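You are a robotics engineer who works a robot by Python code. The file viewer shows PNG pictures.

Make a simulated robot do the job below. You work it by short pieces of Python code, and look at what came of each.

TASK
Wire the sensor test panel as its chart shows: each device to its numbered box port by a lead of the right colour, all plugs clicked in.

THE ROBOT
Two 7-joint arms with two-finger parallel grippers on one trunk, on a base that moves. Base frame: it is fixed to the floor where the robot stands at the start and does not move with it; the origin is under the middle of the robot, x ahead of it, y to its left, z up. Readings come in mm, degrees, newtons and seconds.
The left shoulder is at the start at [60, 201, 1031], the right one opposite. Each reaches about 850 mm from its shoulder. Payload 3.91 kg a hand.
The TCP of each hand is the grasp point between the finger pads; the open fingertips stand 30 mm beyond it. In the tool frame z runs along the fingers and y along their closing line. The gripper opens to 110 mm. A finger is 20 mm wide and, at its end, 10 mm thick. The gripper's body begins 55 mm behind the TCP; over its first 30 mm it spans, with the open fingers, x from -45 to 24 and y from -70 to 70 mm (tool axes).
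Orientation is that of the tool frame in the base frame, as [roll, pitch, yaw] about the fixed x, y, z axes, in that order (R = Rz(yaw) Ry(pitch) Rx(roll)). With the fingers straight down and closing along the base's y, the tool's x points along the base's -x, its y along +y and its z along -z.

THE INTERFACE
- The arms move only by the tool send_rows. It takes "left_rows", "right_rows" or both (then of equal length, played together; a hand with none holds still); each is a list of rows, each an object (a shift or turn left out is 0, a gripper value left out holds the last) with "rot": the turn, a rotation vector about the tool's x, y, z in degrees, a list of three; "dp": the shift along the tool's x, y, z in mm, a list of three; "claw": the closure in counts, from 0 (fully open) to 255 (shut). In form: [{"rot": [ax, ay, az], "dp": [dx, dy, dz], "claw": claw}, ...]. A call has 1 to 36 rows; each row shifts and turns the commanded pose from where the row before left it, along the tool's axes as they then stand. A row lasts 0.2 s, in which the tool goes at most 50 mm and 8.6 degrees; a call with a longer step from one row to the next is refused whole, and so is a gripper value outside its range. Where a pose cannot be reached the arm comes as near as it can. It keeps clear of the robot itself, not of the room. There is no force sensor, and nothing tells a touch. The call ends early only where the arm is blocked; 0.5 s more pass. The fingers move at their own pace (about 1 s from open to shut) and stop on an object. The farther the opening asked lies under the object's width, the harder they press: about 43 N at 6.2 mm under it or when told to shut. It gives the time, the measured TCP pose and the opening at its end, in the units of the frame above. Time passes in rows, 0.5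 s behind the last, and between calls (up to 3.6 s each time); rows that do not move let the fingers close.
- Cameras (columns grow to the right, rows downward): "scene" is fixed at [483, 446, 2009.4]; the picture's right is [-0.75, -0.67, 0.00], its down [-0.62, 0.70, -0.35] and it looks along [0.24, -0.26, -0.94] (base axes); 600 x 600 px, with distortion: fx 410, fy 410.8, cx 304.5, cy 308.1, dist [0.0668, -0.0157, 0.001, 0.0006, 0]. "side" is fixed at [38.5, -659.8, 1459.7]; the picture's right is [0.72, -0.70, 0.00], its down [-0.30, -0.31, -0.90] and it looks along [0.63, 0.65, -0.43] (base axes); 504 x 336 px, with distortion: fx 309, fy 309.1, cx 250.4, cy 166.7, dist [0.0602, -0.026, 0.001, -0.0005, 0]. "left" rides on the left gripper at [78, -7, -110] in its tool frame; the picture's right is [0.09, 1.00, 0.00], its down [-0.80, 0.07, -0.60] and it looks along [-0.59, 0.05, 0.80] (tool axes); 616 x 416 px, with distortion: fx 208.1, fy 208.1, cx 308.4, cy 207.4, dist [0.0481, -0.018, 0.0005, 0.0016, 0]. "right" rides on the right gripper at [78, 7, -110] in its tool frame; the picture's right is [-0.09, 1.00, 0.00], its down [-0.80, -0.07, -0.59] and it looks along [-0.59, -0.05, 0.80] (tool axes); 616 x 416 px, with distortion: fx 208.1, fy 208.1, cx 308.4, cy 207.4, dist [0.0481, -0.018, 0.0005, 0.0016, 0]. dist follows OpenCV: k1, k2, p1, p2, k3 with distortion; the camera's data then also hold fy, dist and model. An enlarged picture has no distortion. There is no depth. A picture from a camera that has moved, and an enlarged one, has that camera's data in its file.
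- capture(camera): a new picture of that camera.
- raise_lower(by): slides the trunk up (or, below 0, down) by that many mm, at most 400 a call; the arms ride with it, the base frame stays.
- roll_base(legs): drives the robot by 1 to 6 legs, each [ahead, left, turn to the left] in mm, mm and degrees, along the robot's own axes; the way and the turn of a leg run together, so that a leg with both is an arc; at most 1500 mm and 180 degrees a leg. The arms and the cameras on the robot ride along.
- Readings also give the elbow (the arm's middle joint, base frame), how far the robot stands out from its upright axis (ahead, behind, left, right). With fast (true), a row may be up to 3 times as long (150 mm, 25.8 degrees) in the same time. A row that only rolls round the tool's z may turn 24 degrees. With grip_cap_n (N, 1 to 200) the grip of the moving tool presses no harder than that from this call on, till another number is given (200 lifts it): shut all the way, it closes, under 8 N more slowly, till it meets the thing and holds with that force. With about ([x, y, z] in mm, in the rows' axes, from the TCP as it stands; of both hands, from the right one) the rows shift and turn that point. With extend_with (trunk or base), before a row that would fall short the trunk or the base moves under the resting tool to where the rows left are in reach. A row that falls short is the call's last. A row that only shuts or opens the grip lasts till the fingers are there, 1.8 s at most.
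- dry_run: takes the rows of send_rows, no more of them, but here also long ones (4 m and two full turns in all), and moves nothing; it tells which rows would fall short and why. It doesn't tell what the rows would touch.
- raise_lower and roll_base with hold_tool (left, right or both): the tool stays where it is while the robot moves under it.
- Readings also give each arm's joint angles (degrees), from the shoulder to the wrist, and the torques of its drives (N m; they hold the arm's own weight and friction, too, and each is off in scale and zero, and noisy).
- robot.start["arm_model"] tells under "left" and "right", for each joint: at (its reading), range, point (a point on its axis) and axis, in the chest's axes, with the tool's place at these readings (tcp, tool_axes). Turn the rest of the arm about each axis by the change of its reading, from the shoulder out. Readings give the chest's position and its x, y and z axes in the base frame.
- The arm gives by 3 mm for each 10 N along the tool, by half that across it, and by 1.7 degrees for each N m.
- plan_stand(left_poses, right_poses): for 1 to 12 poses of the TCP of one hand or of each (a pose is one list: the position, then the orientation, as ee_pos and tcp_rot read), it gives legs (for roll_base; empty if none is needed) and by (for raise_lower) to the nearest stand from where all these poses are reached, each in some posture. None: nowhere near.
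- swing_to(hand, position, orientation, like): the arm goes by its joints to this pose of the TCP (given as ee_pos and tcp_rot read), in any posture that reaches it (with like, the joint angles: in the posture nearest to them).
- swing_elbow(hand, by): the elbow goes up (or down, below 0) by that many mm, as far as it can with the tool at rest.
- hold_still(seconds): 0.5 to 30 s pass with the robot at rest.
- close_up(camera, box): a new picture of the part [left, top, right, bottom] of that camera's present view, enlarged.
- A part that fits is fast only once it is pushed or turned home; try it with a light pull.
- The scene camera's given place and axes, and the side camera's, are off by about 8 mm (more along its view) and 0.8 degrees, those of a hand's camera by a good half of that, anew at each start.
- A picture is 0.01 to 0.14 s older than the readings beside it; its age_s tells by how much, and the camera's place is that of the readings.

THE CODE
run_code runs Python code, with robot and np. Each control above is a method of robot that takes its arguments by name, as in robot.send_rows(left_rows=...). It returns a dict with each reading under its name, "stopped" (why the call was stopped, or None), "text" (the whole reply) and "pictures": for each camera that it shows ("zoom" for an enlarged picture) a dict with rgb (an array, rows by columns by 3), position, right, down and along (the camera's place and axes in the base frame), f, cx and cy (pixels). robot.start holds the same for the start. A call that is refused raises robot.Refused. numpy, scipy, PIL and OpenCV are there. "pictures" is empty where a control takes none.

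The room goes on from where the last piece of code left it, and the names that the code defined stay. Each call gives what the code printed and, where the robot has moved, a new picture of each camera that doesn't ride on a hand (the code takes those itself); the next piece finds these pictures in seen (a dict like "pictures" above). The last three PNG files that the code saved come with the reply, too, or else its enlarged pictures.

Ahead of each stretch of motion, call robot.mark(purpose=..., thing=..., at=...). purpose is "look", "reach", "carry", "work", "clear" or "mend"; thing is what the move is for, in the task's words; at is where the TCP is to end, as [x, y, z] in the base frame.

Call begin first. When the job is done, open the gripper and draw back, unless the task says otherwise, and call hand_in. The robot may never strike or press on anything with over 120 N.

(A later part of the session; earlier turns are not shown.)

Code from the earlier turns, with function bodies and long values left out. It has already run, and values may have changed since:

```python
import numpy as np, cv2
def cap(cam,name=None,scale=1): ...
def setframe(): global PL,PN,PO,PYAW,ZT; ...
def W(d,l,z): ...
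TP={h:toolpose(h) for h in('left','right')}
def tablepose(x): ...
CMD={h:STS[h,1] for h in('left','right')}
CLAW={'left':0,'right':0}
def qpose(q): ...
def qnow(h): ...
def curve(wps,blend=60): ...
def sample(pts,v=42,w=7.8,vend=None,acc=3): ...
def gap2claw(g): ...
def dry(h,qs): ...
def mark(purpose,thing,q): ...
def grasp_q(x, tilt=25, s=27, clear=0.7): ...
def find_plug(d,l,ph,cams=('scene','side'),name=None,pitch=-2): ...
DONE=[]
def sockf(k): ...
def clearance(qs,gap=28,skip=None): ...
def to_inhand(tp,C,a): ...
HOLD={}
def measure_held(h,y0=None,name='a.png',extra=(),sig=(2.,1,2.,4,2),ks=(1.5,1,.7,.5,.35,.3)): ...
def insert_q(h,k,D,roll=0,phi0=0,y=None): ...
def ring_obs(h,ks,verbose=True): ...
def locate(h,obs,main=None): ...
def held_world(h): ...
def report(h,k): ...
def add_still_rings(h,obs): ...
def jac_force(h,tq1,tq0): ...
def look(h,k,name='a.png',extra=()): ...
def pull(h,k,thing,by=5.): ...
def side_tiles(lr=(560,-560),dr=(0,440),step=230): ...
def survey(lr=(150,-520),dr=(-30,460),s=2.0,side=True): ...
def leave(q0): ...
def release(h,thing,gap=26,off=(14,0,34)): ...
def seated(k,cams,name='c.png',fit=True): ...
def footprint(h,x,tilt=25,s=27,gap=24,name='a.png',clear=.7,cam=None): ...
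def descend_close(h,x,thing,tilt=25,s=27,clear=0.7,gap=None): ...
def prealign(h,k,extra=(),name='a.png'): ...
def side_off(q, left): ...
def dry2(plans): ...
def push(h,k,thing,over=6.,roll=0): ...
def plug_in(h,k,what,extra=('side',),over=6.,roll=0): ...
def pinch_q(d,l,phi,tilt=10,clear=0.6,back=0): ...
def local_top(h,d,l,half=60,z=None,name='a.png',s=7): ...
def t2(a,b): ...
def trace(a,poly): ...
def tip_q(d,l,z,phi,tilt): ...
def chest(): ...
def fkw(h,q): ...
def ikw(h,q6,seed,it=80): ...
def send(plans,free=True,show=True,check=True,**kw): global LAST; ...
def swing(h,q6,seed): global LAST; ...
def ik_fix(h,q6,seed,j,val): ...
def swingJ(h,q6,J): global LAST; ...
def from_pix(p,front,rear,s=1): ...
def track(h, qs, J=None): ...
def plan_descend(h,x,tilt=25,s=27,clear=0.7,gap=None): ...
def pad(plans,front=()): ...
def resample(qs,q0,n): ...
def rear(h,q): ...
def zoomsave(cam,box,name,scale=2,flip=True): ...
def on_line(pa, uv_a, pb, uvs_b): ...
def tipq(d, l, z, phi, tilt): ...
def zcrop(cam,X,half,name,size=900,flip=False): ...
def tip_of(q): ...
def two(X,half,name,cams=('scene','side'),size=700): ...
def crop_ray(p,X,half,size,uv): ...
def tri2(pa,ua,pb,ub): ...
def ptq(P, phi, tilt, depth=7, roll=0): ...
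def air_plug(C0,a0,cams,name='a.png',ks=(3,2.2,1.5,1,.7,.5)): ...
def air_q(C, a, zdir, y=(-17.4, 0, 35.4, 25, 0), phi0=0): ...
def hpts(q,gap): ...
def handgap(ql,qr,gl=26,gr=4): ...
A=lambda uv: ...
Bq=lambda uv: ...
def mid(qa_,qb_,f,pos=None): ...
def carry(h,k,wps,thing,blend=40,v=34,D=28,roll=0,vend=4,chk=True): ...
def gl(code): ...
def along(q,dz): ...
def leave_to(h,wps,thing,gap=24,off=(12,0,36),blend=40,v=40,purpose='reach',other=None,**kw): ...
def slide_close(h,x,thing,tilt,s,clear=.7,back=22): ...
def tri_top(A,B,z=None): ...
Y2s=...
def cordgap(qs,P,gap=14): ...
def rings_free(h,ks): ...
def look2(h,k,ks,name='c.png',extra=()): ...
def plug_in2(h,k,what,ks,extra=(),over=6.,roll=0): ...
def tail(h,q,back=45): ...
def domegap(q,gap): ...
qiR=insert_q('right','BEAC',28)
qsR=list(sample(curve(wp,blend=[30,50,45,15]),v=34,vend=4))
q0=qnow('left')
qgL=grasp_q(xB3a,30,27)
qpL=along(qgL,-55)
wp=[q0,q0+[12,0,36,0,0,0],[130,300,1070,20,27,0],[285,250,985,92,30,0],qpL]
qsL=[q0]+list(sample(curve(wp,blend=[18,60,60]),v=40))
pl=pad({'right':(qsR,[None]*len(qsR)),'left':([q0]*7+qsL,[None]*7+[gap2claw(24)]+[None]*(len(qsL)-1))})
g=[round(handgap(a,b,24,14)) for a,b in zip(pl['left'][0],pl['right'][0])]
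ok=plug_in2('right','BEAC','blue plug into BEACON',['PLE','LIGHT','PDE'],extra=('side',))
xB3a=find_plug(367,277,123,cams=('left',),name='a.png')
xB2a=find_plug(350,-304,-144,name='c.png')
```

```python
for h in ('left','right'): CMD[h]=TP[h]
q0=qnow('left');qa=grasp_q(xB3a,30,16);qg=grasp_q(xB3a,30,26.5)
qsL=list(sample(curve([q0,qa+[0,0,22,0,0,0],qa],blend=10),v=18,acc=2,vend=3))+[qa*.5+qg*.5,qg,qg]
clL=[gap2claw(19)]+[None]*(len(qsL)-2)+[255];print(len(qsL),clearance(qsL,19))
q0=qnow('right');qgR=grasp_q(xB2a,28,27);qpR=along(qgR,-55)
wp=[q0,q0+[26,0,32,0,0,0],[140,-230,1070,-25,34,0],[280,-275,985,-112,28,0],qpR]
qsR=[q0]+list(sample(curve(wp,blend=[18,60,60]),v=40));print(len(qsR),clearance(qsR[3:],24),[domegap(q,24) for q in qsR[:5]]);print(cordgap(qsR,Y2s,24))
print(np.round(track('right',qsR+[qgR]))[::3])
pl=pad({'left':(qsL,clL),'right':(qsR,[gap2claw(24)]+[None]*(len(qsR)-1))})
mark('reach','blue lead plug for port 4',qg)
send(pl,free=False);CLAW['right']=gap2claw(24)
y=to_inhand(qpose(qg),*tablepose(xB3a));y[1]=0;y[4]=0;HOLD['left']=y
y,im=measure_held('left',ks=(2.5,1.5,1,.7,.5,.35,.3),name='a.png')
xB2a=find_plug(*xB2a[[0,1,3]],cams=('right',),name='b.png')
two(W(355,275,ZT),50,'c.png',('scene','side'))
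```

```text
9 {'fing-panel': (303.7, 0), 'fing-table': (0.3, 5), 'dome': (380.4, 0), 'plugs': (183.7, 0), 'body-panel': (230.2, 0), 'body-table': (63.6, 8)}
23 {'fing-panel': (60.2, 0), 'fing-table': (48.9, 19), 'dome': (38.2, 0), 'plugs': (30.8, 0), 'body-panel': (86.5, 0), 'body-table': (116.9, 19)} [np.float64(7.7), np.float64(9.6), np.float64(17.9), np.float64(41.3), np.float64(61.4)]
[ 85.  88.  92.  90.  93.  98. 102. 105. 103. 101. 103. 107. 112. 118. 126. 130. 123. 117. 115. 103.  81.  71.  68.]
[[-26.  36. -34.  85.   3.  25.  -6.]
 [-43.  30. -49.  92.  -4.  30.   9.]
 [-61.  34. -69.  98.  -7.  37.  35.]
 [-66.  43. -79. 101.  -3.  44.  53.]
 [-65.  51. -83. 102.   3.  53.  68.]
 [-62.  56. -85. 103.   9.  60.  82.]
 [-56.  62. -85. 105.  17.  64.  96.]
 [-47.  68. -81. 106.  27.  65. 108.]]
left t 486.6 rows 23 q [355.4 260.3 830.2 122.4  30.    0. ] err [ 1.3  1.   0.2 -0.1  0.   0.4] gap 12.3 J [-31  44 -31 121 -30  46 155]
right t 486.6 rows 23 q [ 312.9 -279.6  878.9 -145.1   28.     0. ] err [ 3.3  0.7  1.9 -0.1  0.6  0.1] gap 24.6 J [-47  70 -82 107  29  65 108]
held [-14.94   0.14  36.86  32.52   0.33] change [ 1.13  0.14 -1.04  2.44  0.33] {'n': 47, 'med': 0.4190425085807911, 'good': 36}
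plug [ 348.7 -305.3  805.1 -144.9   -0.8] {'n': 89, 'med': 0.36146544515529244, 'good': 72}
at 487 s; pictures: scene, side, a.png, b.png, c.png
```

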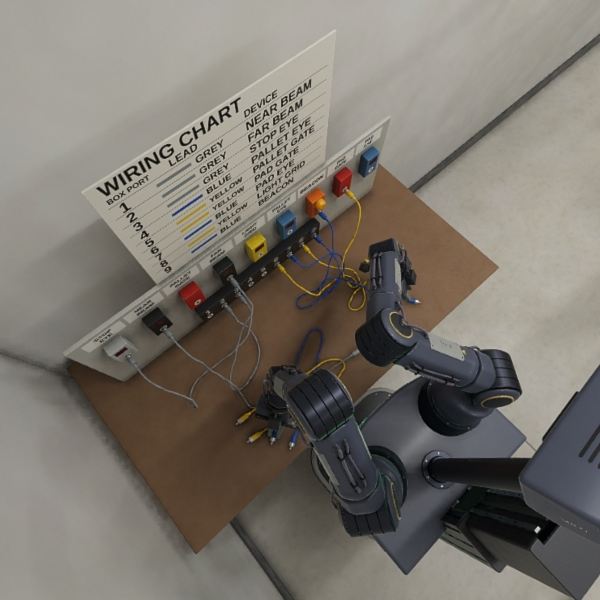

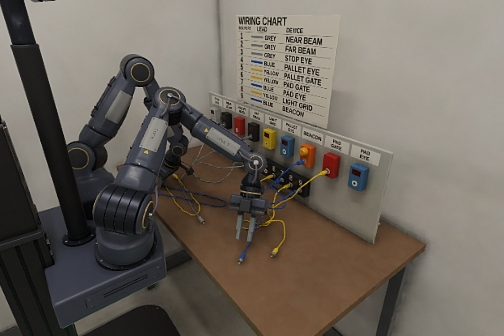

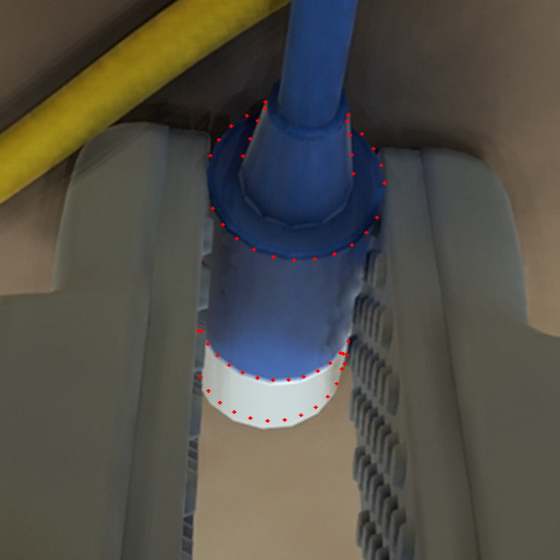

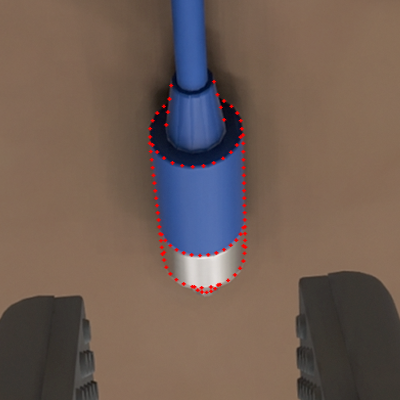

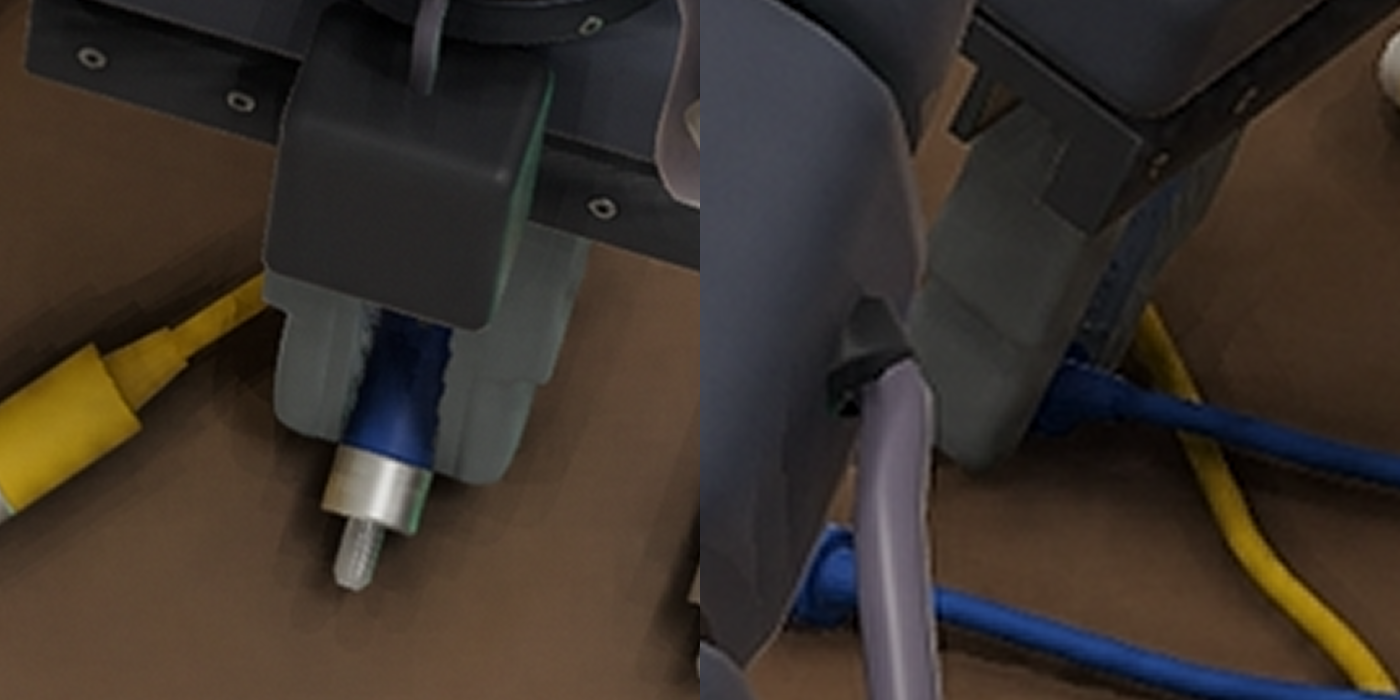

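```python
HOLD['left']=np.array([-15.5,0,37.5,31,0.]);y,im=measure_held('left',extra=('scene',),ks=(2.5,1.5,1,.7,.5,.35,.3),name='a.png')
for h in ('left','right'): CMD[h]=TP[h]
G1s=np.array([[45,105,200],[70,104,180],[84,103,150],[94,117,125],[97,143,110],[129,207,80],[178,275,35]])
q0=qnow('left');qiL=insert_q('left','4',28,roll=25);print(qiL)
wp=[q0,[340,235,880,118,30,0],[235,80,960,60,30,8],[135,38,950,-5,29,26],qiL+[18,0,14,0,0,0],qiL]
qsL=list(sample(curve(wp,blend=[30,60,45,12]),v=36,vend=4));print(len(qsL),clearance(qsL[3:]+[insert_q('left','4',0,roll=25)],14));print(cordgap(qsL,G1s))
print(np.round(track('left',qsL))[::3]);print(dry('left',qsL+[insert_q('left','4',0,roll=25)]))
q0=qnow('right');qg=grasp_q(xB2a,28,27);qsR=list(sample(curve([q0,along(qg,-22),qg],blend=10),v=22,acc=2,vend=3))+[qg]
pl=pad({'left':(qsL,[None]*len(qsL)),'right':(qsR,[None]*(len(qsR)-1)+[255])})
print([round(handgap(a,b,14,24)) for a,b in zip(pl['left'][0],pl['right'][0])])
```

```text
held [-15.71   0.27  37.93  32.16   0.44] change [-0.21  0.27  0.43  1.16  0.44] {'n': 116, 'med': 0.3427338840824341, 'good': 102}
[ 61.49  39.95 895.42 -15.25  28.67  28.79]
21 {'fing-panel': (8.9, 18), 'fing-table': (61.5, 17), 'dome': (150.8, 18), 'plugs': (24.7, 17), 'body-panel': (28.1, 18), 'body-table': (97.3, 18)}
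[102. 109. 118. 123. 125. 124. 120. 113. 111. 114. 103.  94.  86.  79.  69.  56.  47.  44.  37.  27.  24.]
[[-32.  43. -31. 120. -30.  48. 154.]
 [-39.  39. -25. 113. -31.  61. 146.]
 [-43.  41. -18. 104. -35.  68. 131.]
 [-43.  44. -13.  94. -40.  71. 113.]
 [-42.  48.  -9.  89. -47.  69.  94.]
 [-40.  50.  -7.  86. -55.  63.  77.]
 [-34.  58.  -7.  80. -64.  53.  63.]]
every row is in reach
[284, 271, 251, 229, 208, 189, 162, 139, 124, 115, 112, 113, 117, 117, 113, 110, 109, 106, 105, 106, 106]
at 487 s; pictures: scene, side, a.png
```

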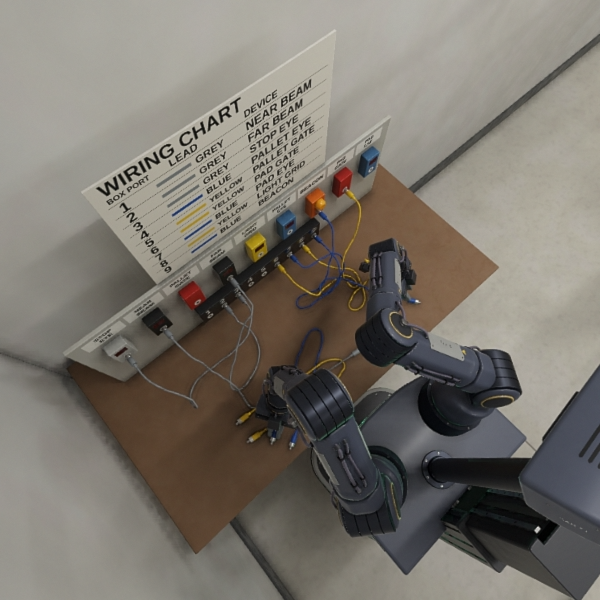

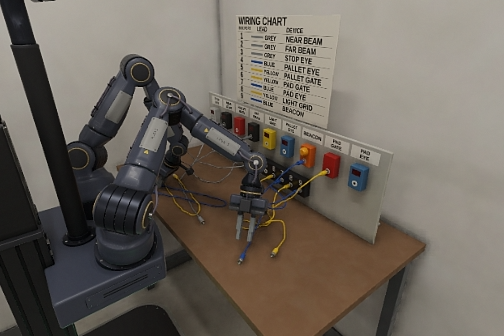

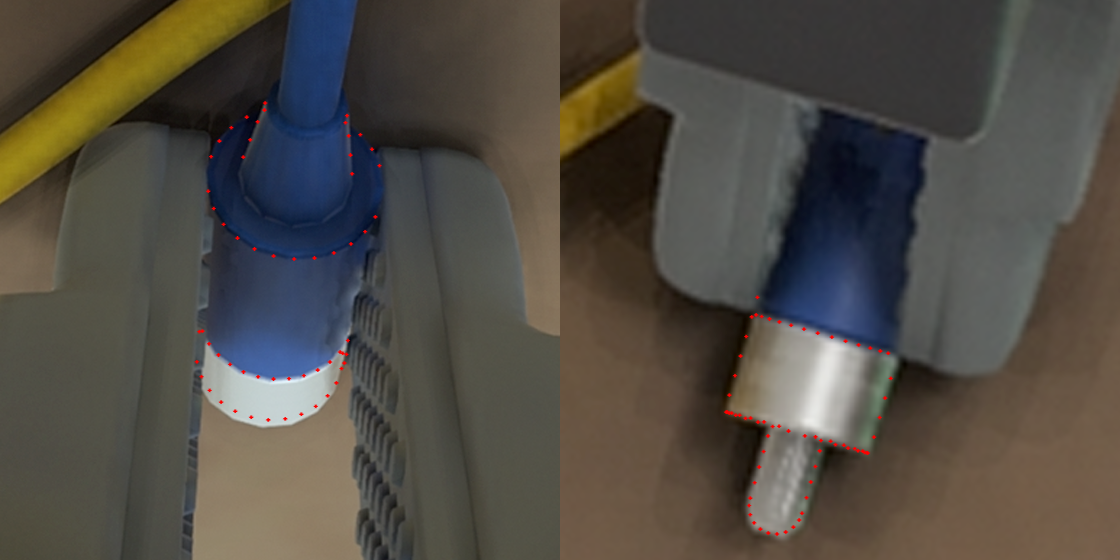

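```python
mark('carry','blue lead plug to port 4',qiL)
tpR=TP['right']
send(pl,free=False)
y=to_inhand(qpose(qg),*tablepose(xB2a));y[1]=0;y[4]=0;HOLD['right']=y
y,im=measure_held('right',extra=('side',),ks=(2.5,1.5,1,.7,.5,.35,.3),name='b.png')
o=ring_obs('left',['4','5','1'],verbose=False)+rings_free('left',['LIGHT','PLE','PLG']);print([(x[0],round(x[3],2),x[4]) for x in o])
cap('left','a.png',2);None
```

```text
left t 492.1 rows 21 q [ 61.5  40.  895.4 -15.3  28.7  28.8] err [ 2.3 -1.2 -0.3 -0.5 -0.   0.5] gap 12.3 J [-20  62  14  76 -82  63  66]
right t 492.1 rows 21 q [ 334.6 -295.4  830.4 -144.9   28.     0. ] err [ 0.4  0.4  0.2 -0.1 -0.  -0.1] gap 12.6 J [-42  73 -76 111  34  56 105]
held [-16.03  -0.33  36.55  29.11  -0.58] change [ 0.51 -0.33 -1.12  0.3  -0.58] {'n': 135, 'med': 0.32783696936674134, 'good': 113}
[('4', np.float64(9.43), 27), ('1', np.float64(9.49), 48), ('PLG', np.float64(9.41), 48)]
at 495 s; pictures: scene, side, b.png, a.png
```

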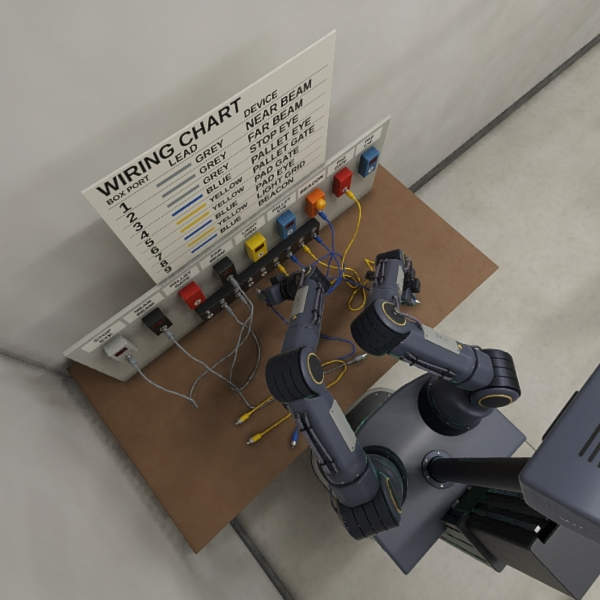

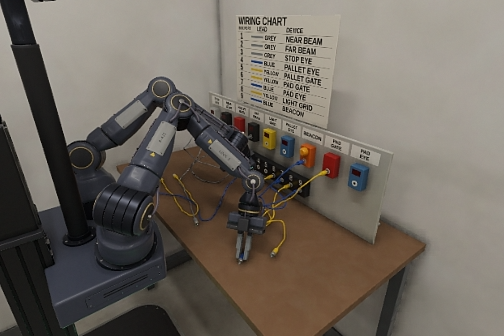

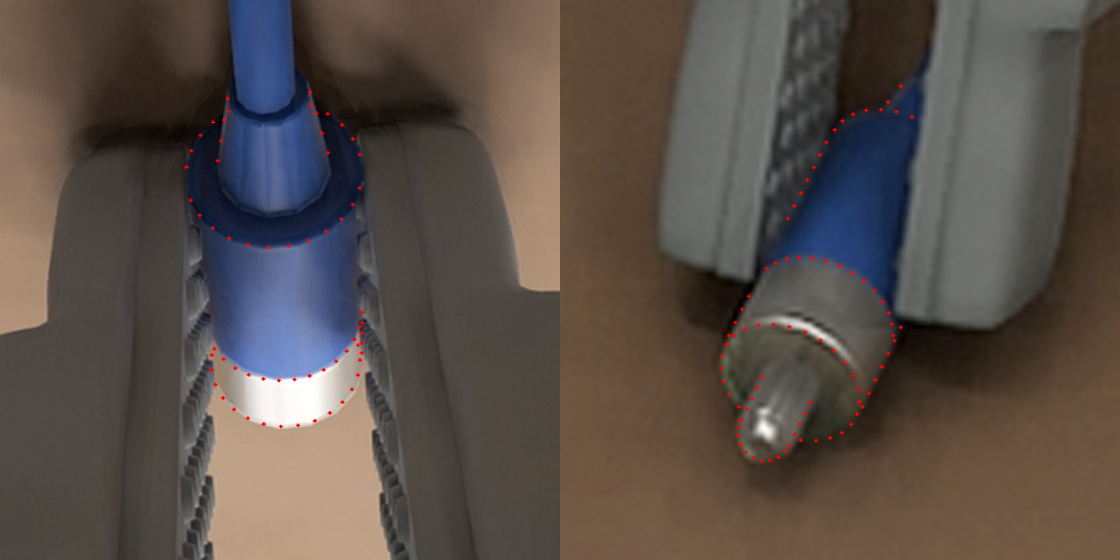

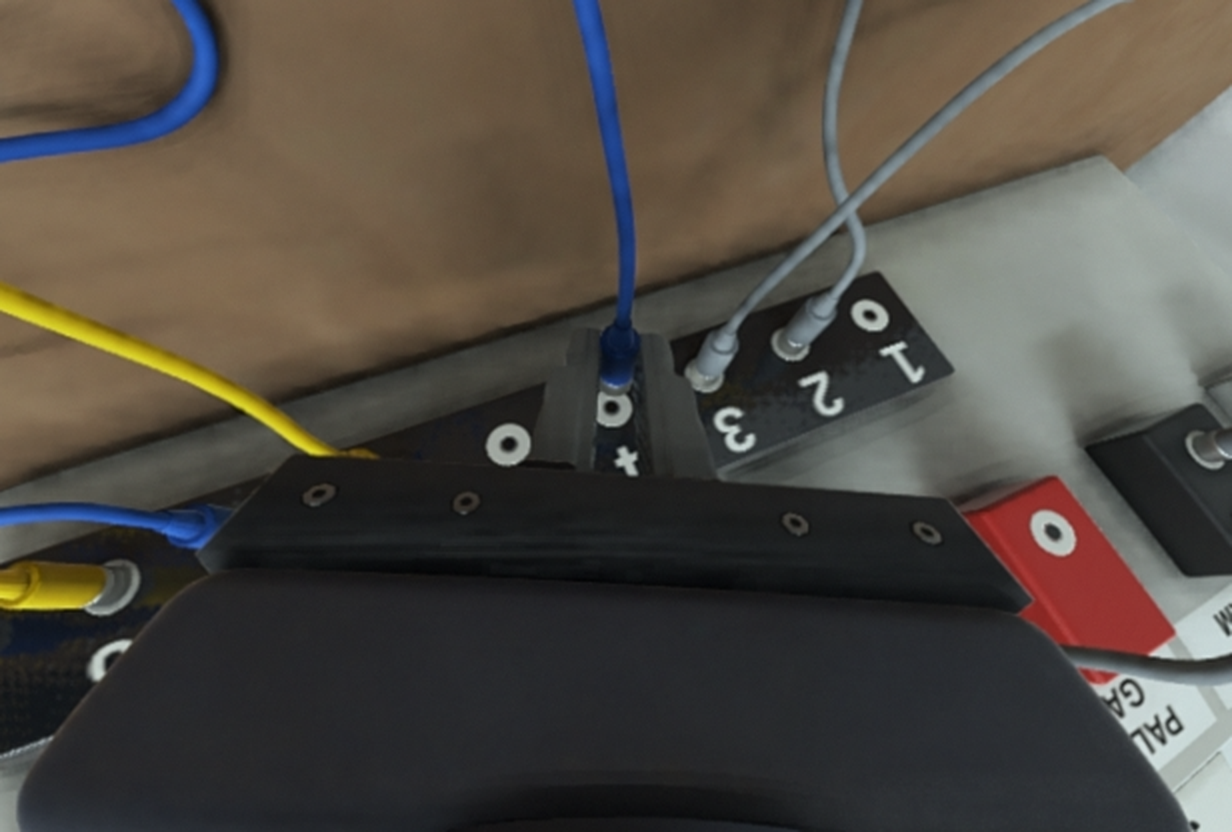

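```python
o=ring_obs('left',['4'],verbose=False)+rings_free('left',['5','1','PLG']);print([(x[0],round(x[3],2),x[4]) for x in o])
locate('left',o,'4');y,im=measure_held('left',name='a.png',extra=('side',));f=report('left','4')
```

```text
[('4', np.float64(9.43), 27), ('5', np.float64(9.44), 47), ('1', np.float64(9.49), 48), ('PLG', np.float64(9.41), 48)]
locate: shift (d,l,z) [ 1.31 -0.13  0.54] rot [ 0.11 -0.08  0.06] rms 0.52
held [-16.14   0.25  37.52  30.47   0.44] change [-0.43 -0.01 -0.41 -1.7   0.01] {'n': 56, 'med': 0.3477915255948451, 'good': 48}
face (d,l,z) [30.74 -1.14  0.98] tip [21.54 -1.27  1.25] yaw -0.8 pitch 1.7
at 495 s; pictures: a.png
```

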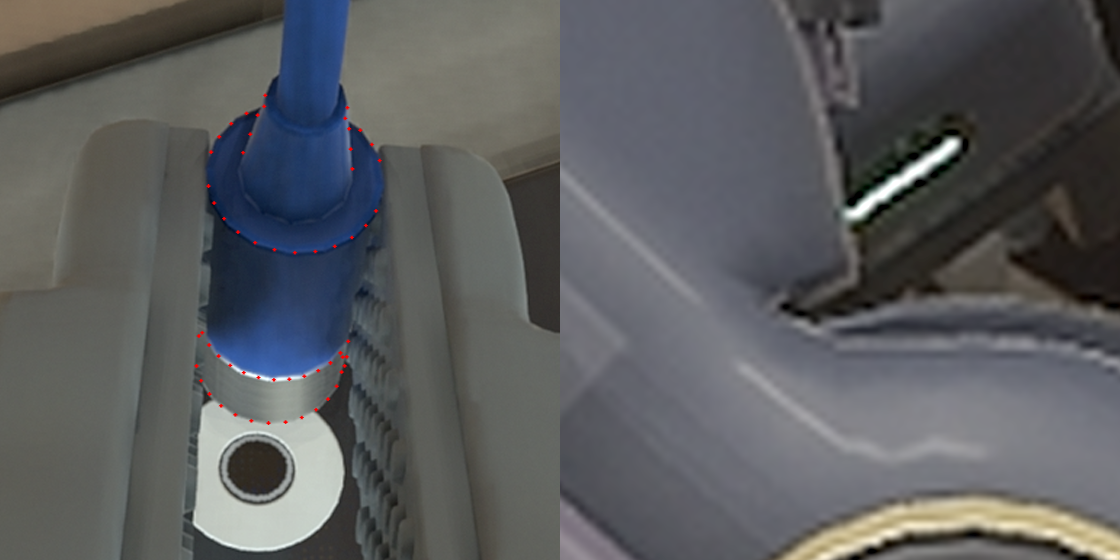

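```python
ok=plug_in2('left','4','blue plug into port 4',['5','1','PLG'],extra=(),roll=25);print(ok,DONE)
```

```text
left t 496.9 rows 7 q [ 26.9  39.8 895.8 -14.3  27.2  28.4] err [ 5.7 -0.2  1.1  0.7 -0.4 -0.4] gap 12.3 J [-19  66  14  65 -77  65  58]
force by torques (n,l,z) [16.  -1.3 -2.6]
rings ['5', '1', 'PLG']
locate: shift (d,l,z) [ 2.24 -0.17 -0.33] rot [-0.05  0.02  0.2 ] rms 0.3
held [-16.22   0.15  37.82  30.54   0.25] change [-0.08 -0.1   0.3   0.07 -0.19] {'n': 56, 'med': 0.47153975824066036, 'good': 43}
face (d,l,z) [ 0.22 -0.09 -0.05] tip [-8.98 -0.03 -0.13] yaw 0.4 pitch -0.5
left t 497.6 rows 2 q [ 35.9  39.8 895.8 -14.3  27.2  28.4] err [-2.8  0.2  1.   0.3  0.6 -0.4] gap 12.3 J [-19  65  14  67 -78  64  60]
force change by torques (n,l,z) [-17.8   0.8   1.1]
rings ['5', '1', 'PLG']
locate: shift (d,l,z) [-0.44 -0.1  -0.74] rot [-0.1  -0.13  0.05] rms 0.42
held [-16.19   0.16  38.13  30.89   0.24] change [ 0.03  0.01  0.31  0.35 -0.01] {'n': 56, 'med': 0.5555292188323544, 'good': 42}
face (d,l,z) [ 0.1   0.06 -0.35] tip [-9.1   0.07 -0.36] yaw 0.1 pitch -0.0
HOLDS
True ['7', '2', '3', 'STOP', '8', '6', 'PDG', 'FAR', '9', 'NEAR', 'BEAC', '4']
at 498 s; pictures: scene, side, c.png
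```

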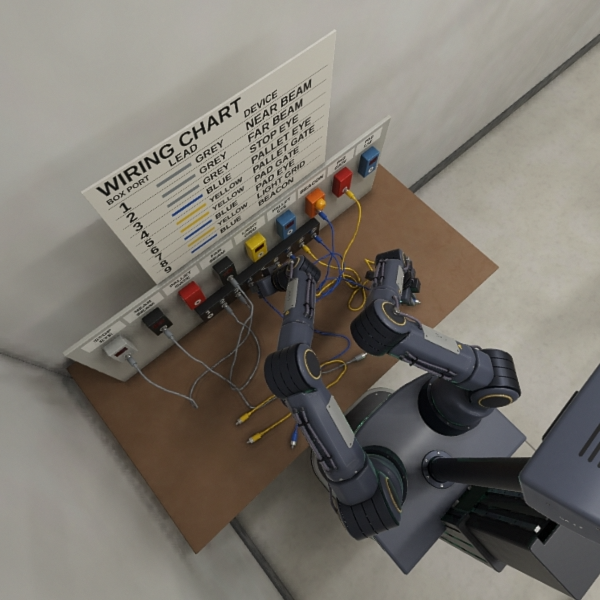

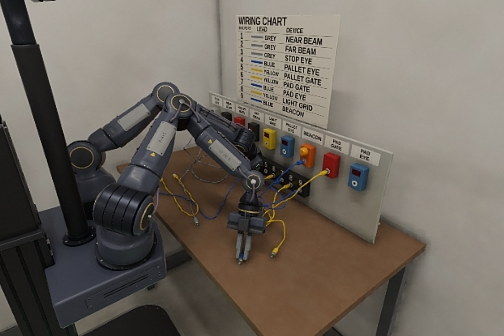

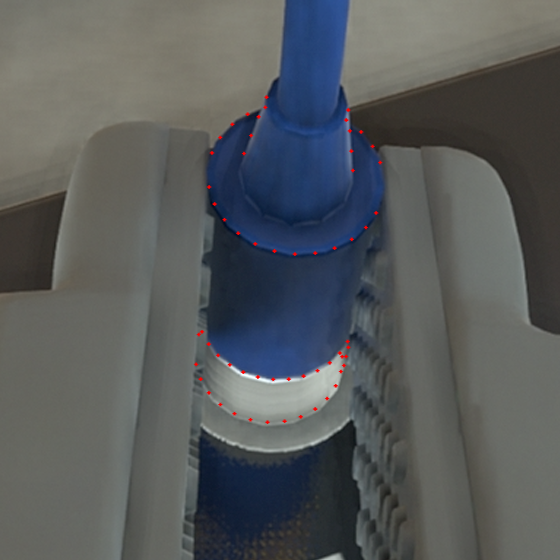

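```python
xY3a=find_plug(275,313,88,name='c.png')
survey((450,-100),(-30,460),2.0)
```

```text
plug [275.  311.2 806.3  86.6  -0.3] {'n': 210, 'med': 0.300669412223032, 'good': 190}
at 498 s; pictures: c.png, a.png, b.png
```

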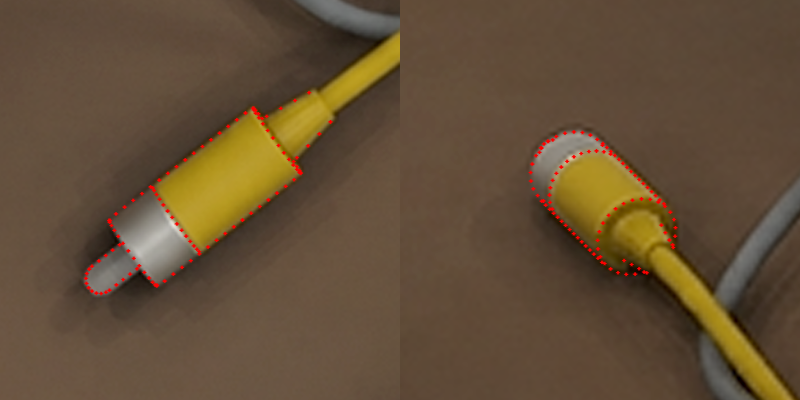

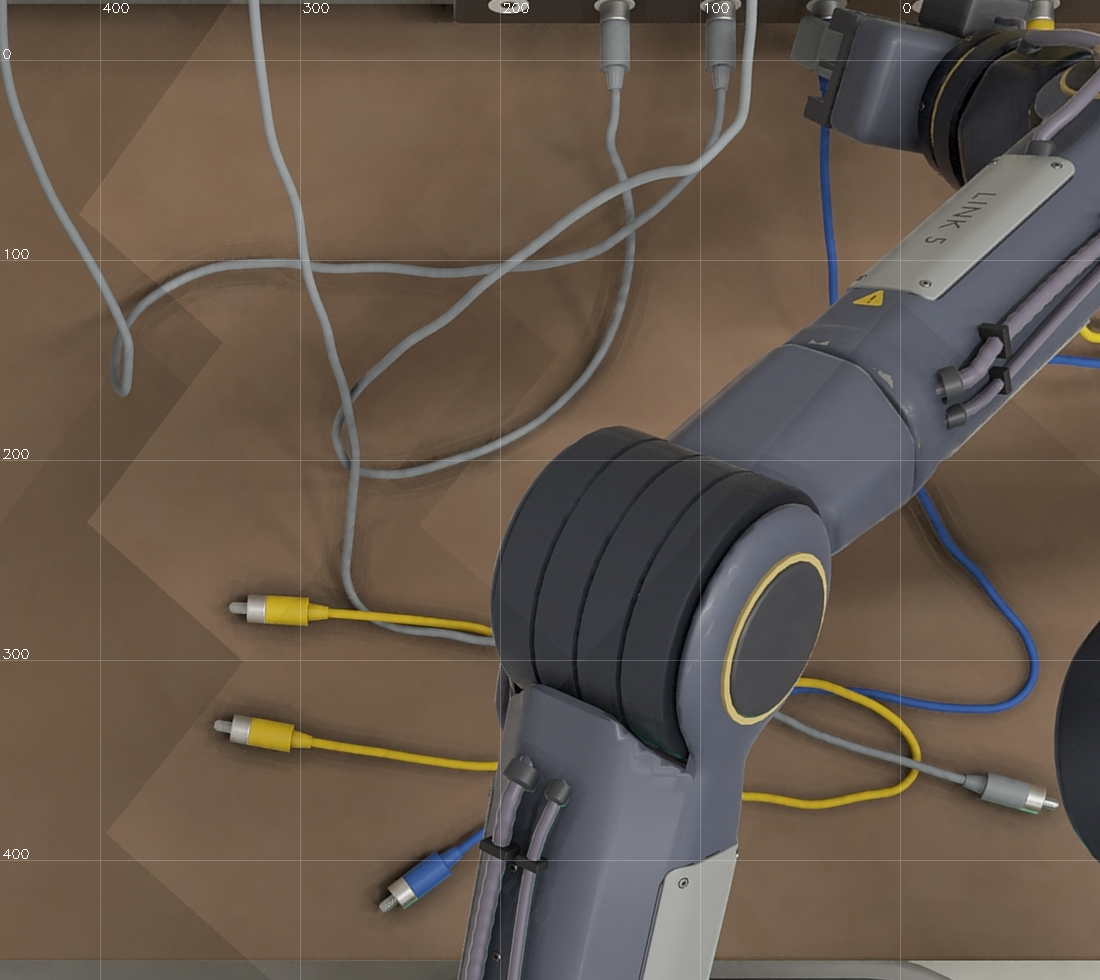

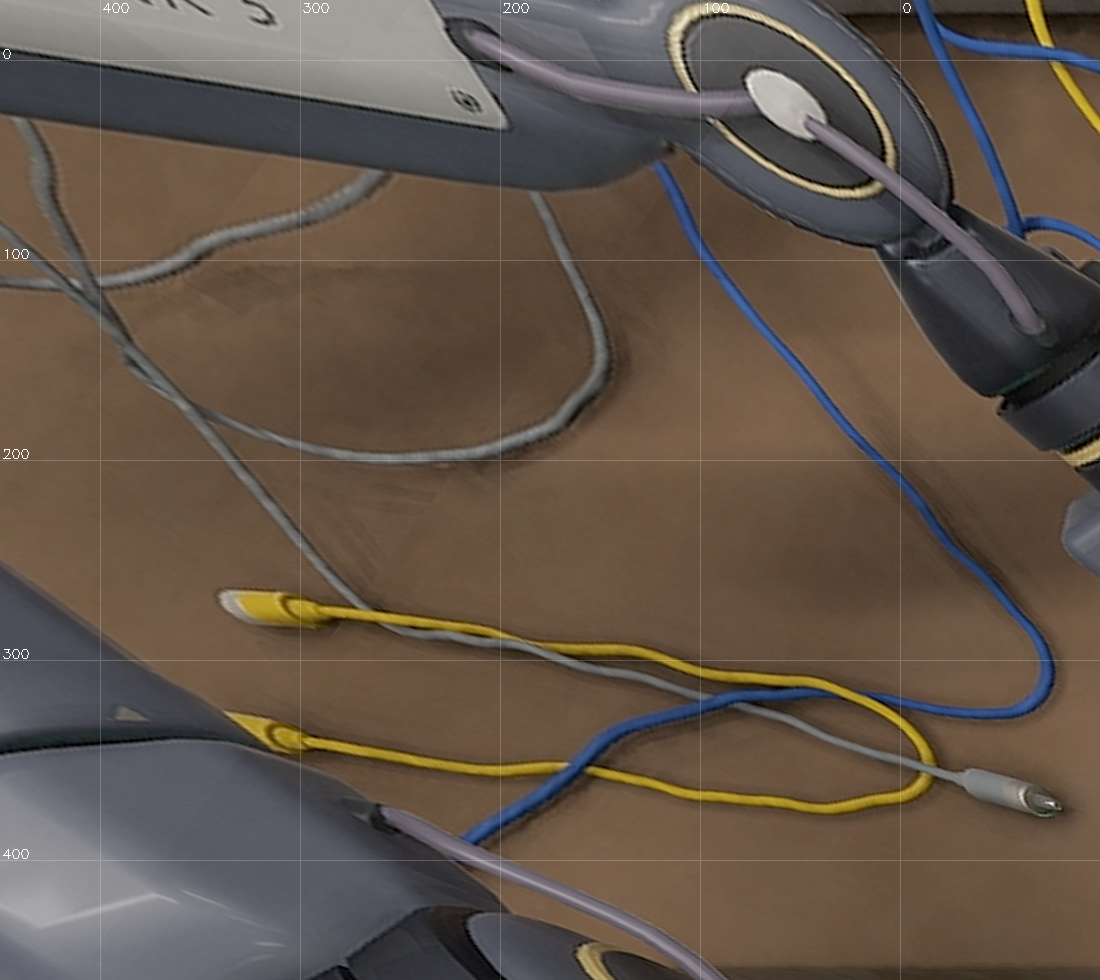

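```python
for h in ('left','right'): CMD[h]=TP[h]
q0=qnow('left');qgL=grasp_q(xY3a,25,27);qpL=along(qgL,-55)
wp=[q0,q0+[20,-12,30,0,0,0],[150,45,990,15,27,15],[245,200,985,70,25,0],qpL]
qsL=[q0]+list(sample(curve(wp,blend=[18,50,50]),v=40));print(len(qsL),clearance(qsL[2:],24));print(cordgap(qsL,G1s,24))
G3s=np.array([[50,315,200],[100,300,140],[160,283,80],[220,275,35],[270,270,3]]);print(cordgap(qsL+[qgL],G3s,24))
print(np.round(track('left',qsL+[qgL]))[::3])
q0=qnow('right');qiR=insert_q('right','PDE',28);print(qiR)
wp=[q0,[318,-305,875,-135,28,0],[235,-360,945,-80,28,0],[140,-398,1003,-22,29,0]]
qsR=list(sample(curve(wp,blend=[30,50]),v=30));print([round(np.linalg.norm(tail('right',q)-[145,-175,830])) for q in qsR+[qiR]]);print(cordgap(qsR+[qiR],Y2s))
print(np.round(track('right',qsR+[qiR]))[::3])
pl=pad({'left':(qsL,[gap2claw(24)]+[None]*(len(qsL)-1)),'right':(qsR,[None]*len(qsR))})
g=[round(handgap(a,b,24,14)) for a,b in zip(pl['left'][0],pl['right'][0])];print(min(g));assert min(g)>80
mark('carry','blue lead plug to PAD EYE',qsR[-1])
send(pl,free=True);CLAW['left']=gap2claw(24)
survey((100,-520),(-60,400),2.2)
```

```text
17 {'fing-panel': (31.8, 0), 'fing-table': (50.2, 14), 'dome': (138.5, 0), 'plugs': (19.2, 0), 'body-panel': (47.7, 0), 'body-table': (120.9, 14)}
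[ 14.  22.  38.  42.  35.  49.  63.  67.  75.  90. 102. 110. 110.  99.  85.  79.  79.]
[211. 216. 226. 232. 225. 217. 204. 187. 169. 155. 145. 131. 110.  83.  58.  39.  32.  13.]
[[-19.  65.  14.  67. -78.  64.  59.]
 [-22.  57.  17.  74. -72.  71.  66.]
 [-21.  45.  18.  86. -62.  76.  86.]
 [-17.  35.  16.  97. -56.  74. 104.]
 [-11.  26.  11. 108. -53.  69. 122.]
 [ -5.  30.   3. 116. -59.  58. 137.]]
[  59.83 -419.95 1023.13    0.58   29.11   -0.  ]
[210, 206, 202, 200, 200, 201, 203, 206, 210, 215, 220, 225, 232, 238, 246, 255, 261, 264, 306]
[ 71.  77.  82.  87.  93.  99.  95.  91.  88.  87.  88.  91.  93.  95.  98.  97.  96.  95. 103.]
[[-42.  72. -77. 111.  32.  56. 104.]
 [-46.  66. -81. 109.  23.  53.  90.]
 [-47.  58. -80. 108.  15.  44.  73.]
 [-46.  48. -78. 106.   7.  35.  55.]
 [-40.  37. -70. 103.   0.  30.  35.]
 [-25.  27. -53.  96.  -2.  30.   9.]
 [  5.  34. -25.  66.  11.  48. -32.]]
89
left t 501.8 rows 18 q [277.3 272.3 880.5  86.6  25.    0. ] err [ 1.7  0.6  2.2 -0.5 -0.1  0.6] gap 24.4 J [ -4  31   3 117 -60  57 138]
right t 501.8 rows 18 q [ 140. -398. 1003.  -22.   29.    0.] err [-0.1 -0.7 -0.1 -0.3  0.1  0.4] gap 12.6 J [-17  25 -44  92   0  32  -2]
at 502 s; pictures: scene, side, a.png, b.png
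```

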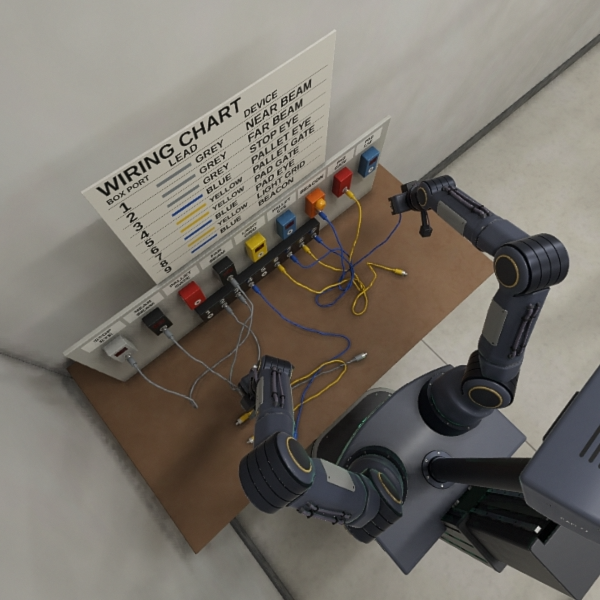

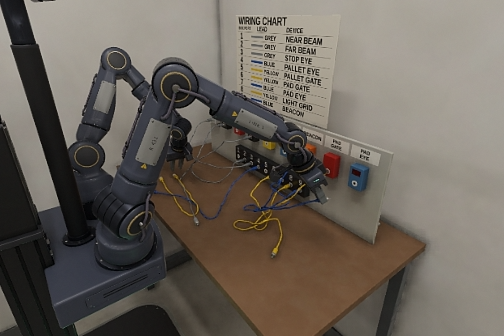

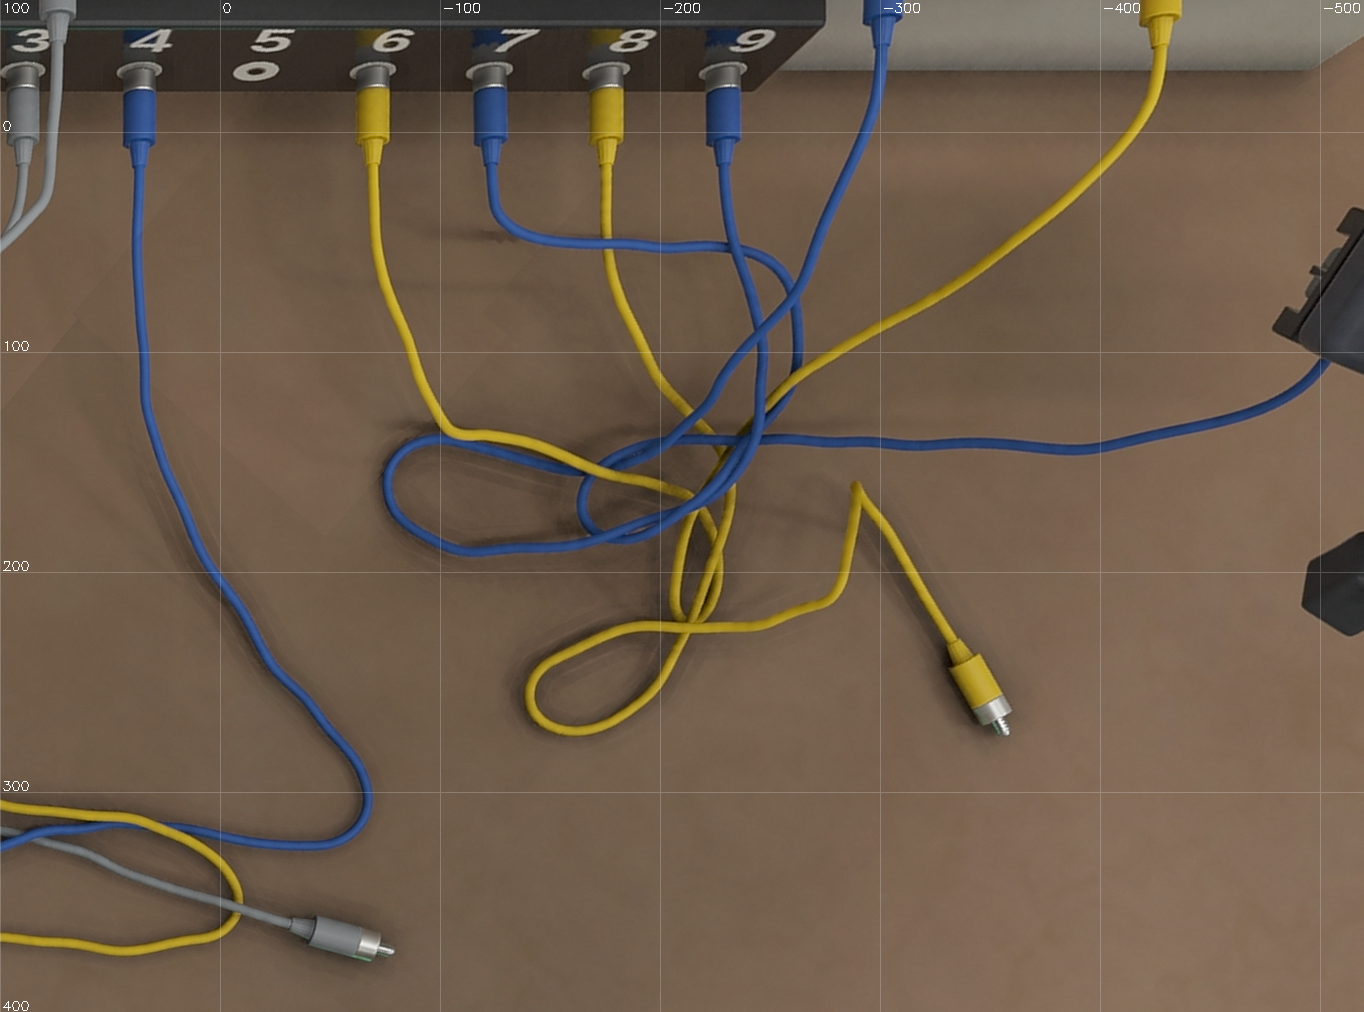

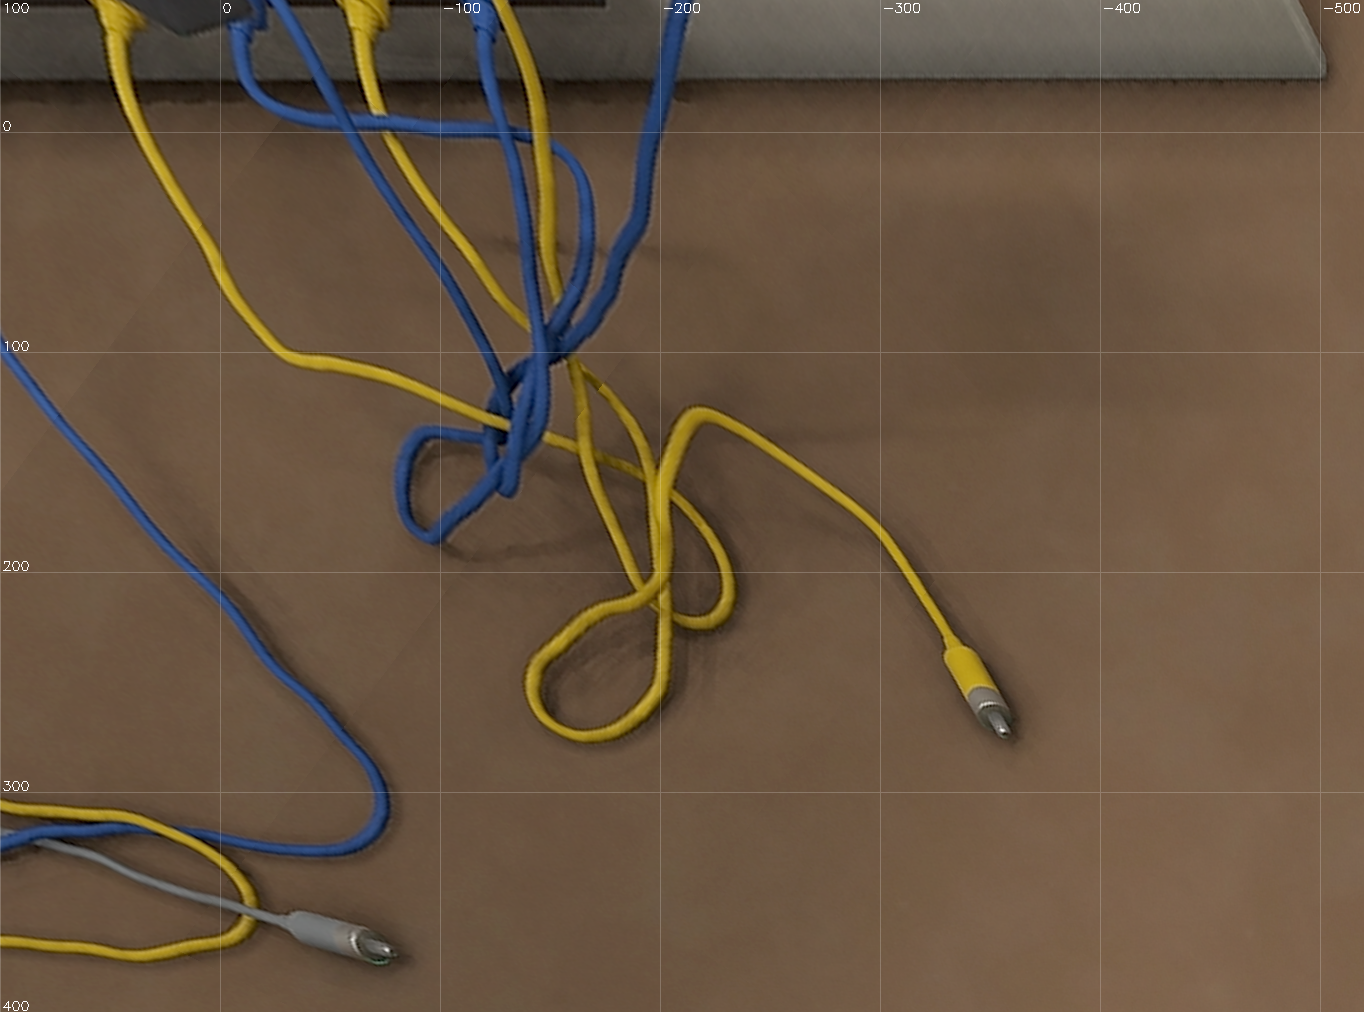

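```python
xY3a=find_plug(*xY3a[[0,1,3]],cams=('left',),name='a.png')
footprint('left',xY3a,25,27,name='b.png')
```

```text
plug [274.8 310.9 805.8  86.7  -0.7] {'n': 101, 'med': 0.3519151511480336, 'good': 85}
at 502 s; pictures: a.png, b.png
```

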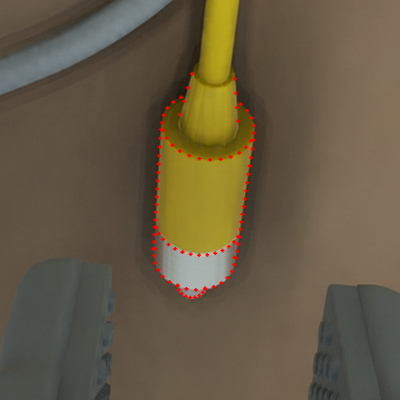

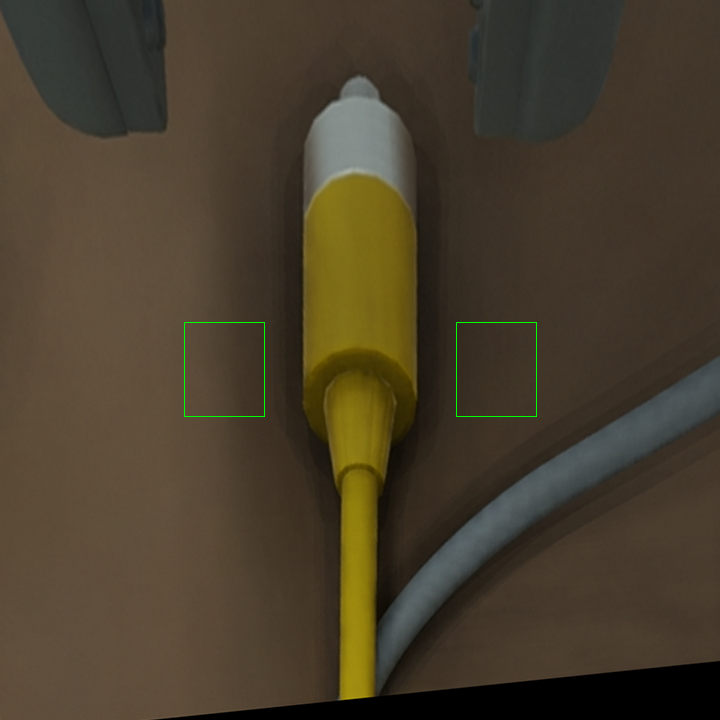

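```python
for h in ('left','right'): CMD[h]=TP[h]
qsL,clL=plan_descend('left',xY3a,25,27)
q0=qnow('right');qiR=insert_q('right','PDE',28)
qsR=list(sample(curve([q0,qiR+[22,3,0,-3,0,0],qiR],blend=15),v=22,vend=4));print(len(qsR),clearance(qsR,14))
pl=pad({'left':(qsL,clL),'right':(qsR,[None]*len(qsR))})
mark('carry','blue lead plug to PAD EYE',qiR)
send(pl,free=False)
y,im=measure_held('left',extra=('side',),ks=(2.5,1.5,1,.7,.5,.35,.3),name='a.png')
o=ring_obs('right',['PDE'],verbose=False)+rings_free('right',['PLE','LIGHT','5']);print([(x[0],round(x[3],2),x[4]) for x in o])
locate('right',o,'PDE');y,im=measure_held('right',name='b.png',extra=('side',));f=report('right','PDE')
two(W(110,-240,880),190,'c.png',('scene','side'))
```

```text
7 {'fing-panel': (36.3, 6), 'fing-table': (174.9, 0), 'dome': (141.3, 6), 'plugs': (75.3, 2), 'body-panel': (50.1, 6), 'body-table': (240.4, 0)}
left t 503.7 rows 7 q [275.7 295.3 830.6  86.7  25.   -0. ] err [0.5 1.4 0.4 0.2 0.  0. ] gap 12.6 J [  0  37   0 117 -68  50 144]
right t 503.7 rows 7 q [  59.8 -419.9 1023.1    0.6   29.1   -0. ] err [-1.   0.7 -0.5 -0.  -0.1 -0.1] gap 12.6 J [  4  34 -25  67  11  48 -32]
held [-15.77  -0.12  34.71  26.8   -0.15] change [ 1.46 -0.12 -0.9   1.05 -0.15] {'n': 97, 'med': 0.4377084213917504, 'good': 78}
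[('PDE', np.float64(9.38), 35)]
locate: shift (d,l,z) [ 1.33  0.2  -0.07] rot [0.   0.01 0.  ] rms 0.66
held [-16.28  -0.26  36.74  28.23  -0.6 ] change [-0.25  0.07  0.2  -0.88 -0.02] {'n': 85, 'med': 0.35717119308355555, 'good': 70}
face (d,l,z) [28.32  0.67 -0.5 ] tip [19.12  0.65 -0.37] yaw -0.1 pitch 0.8
at 504 s; pictures: scene, side, a.png, b.png, c.png
```

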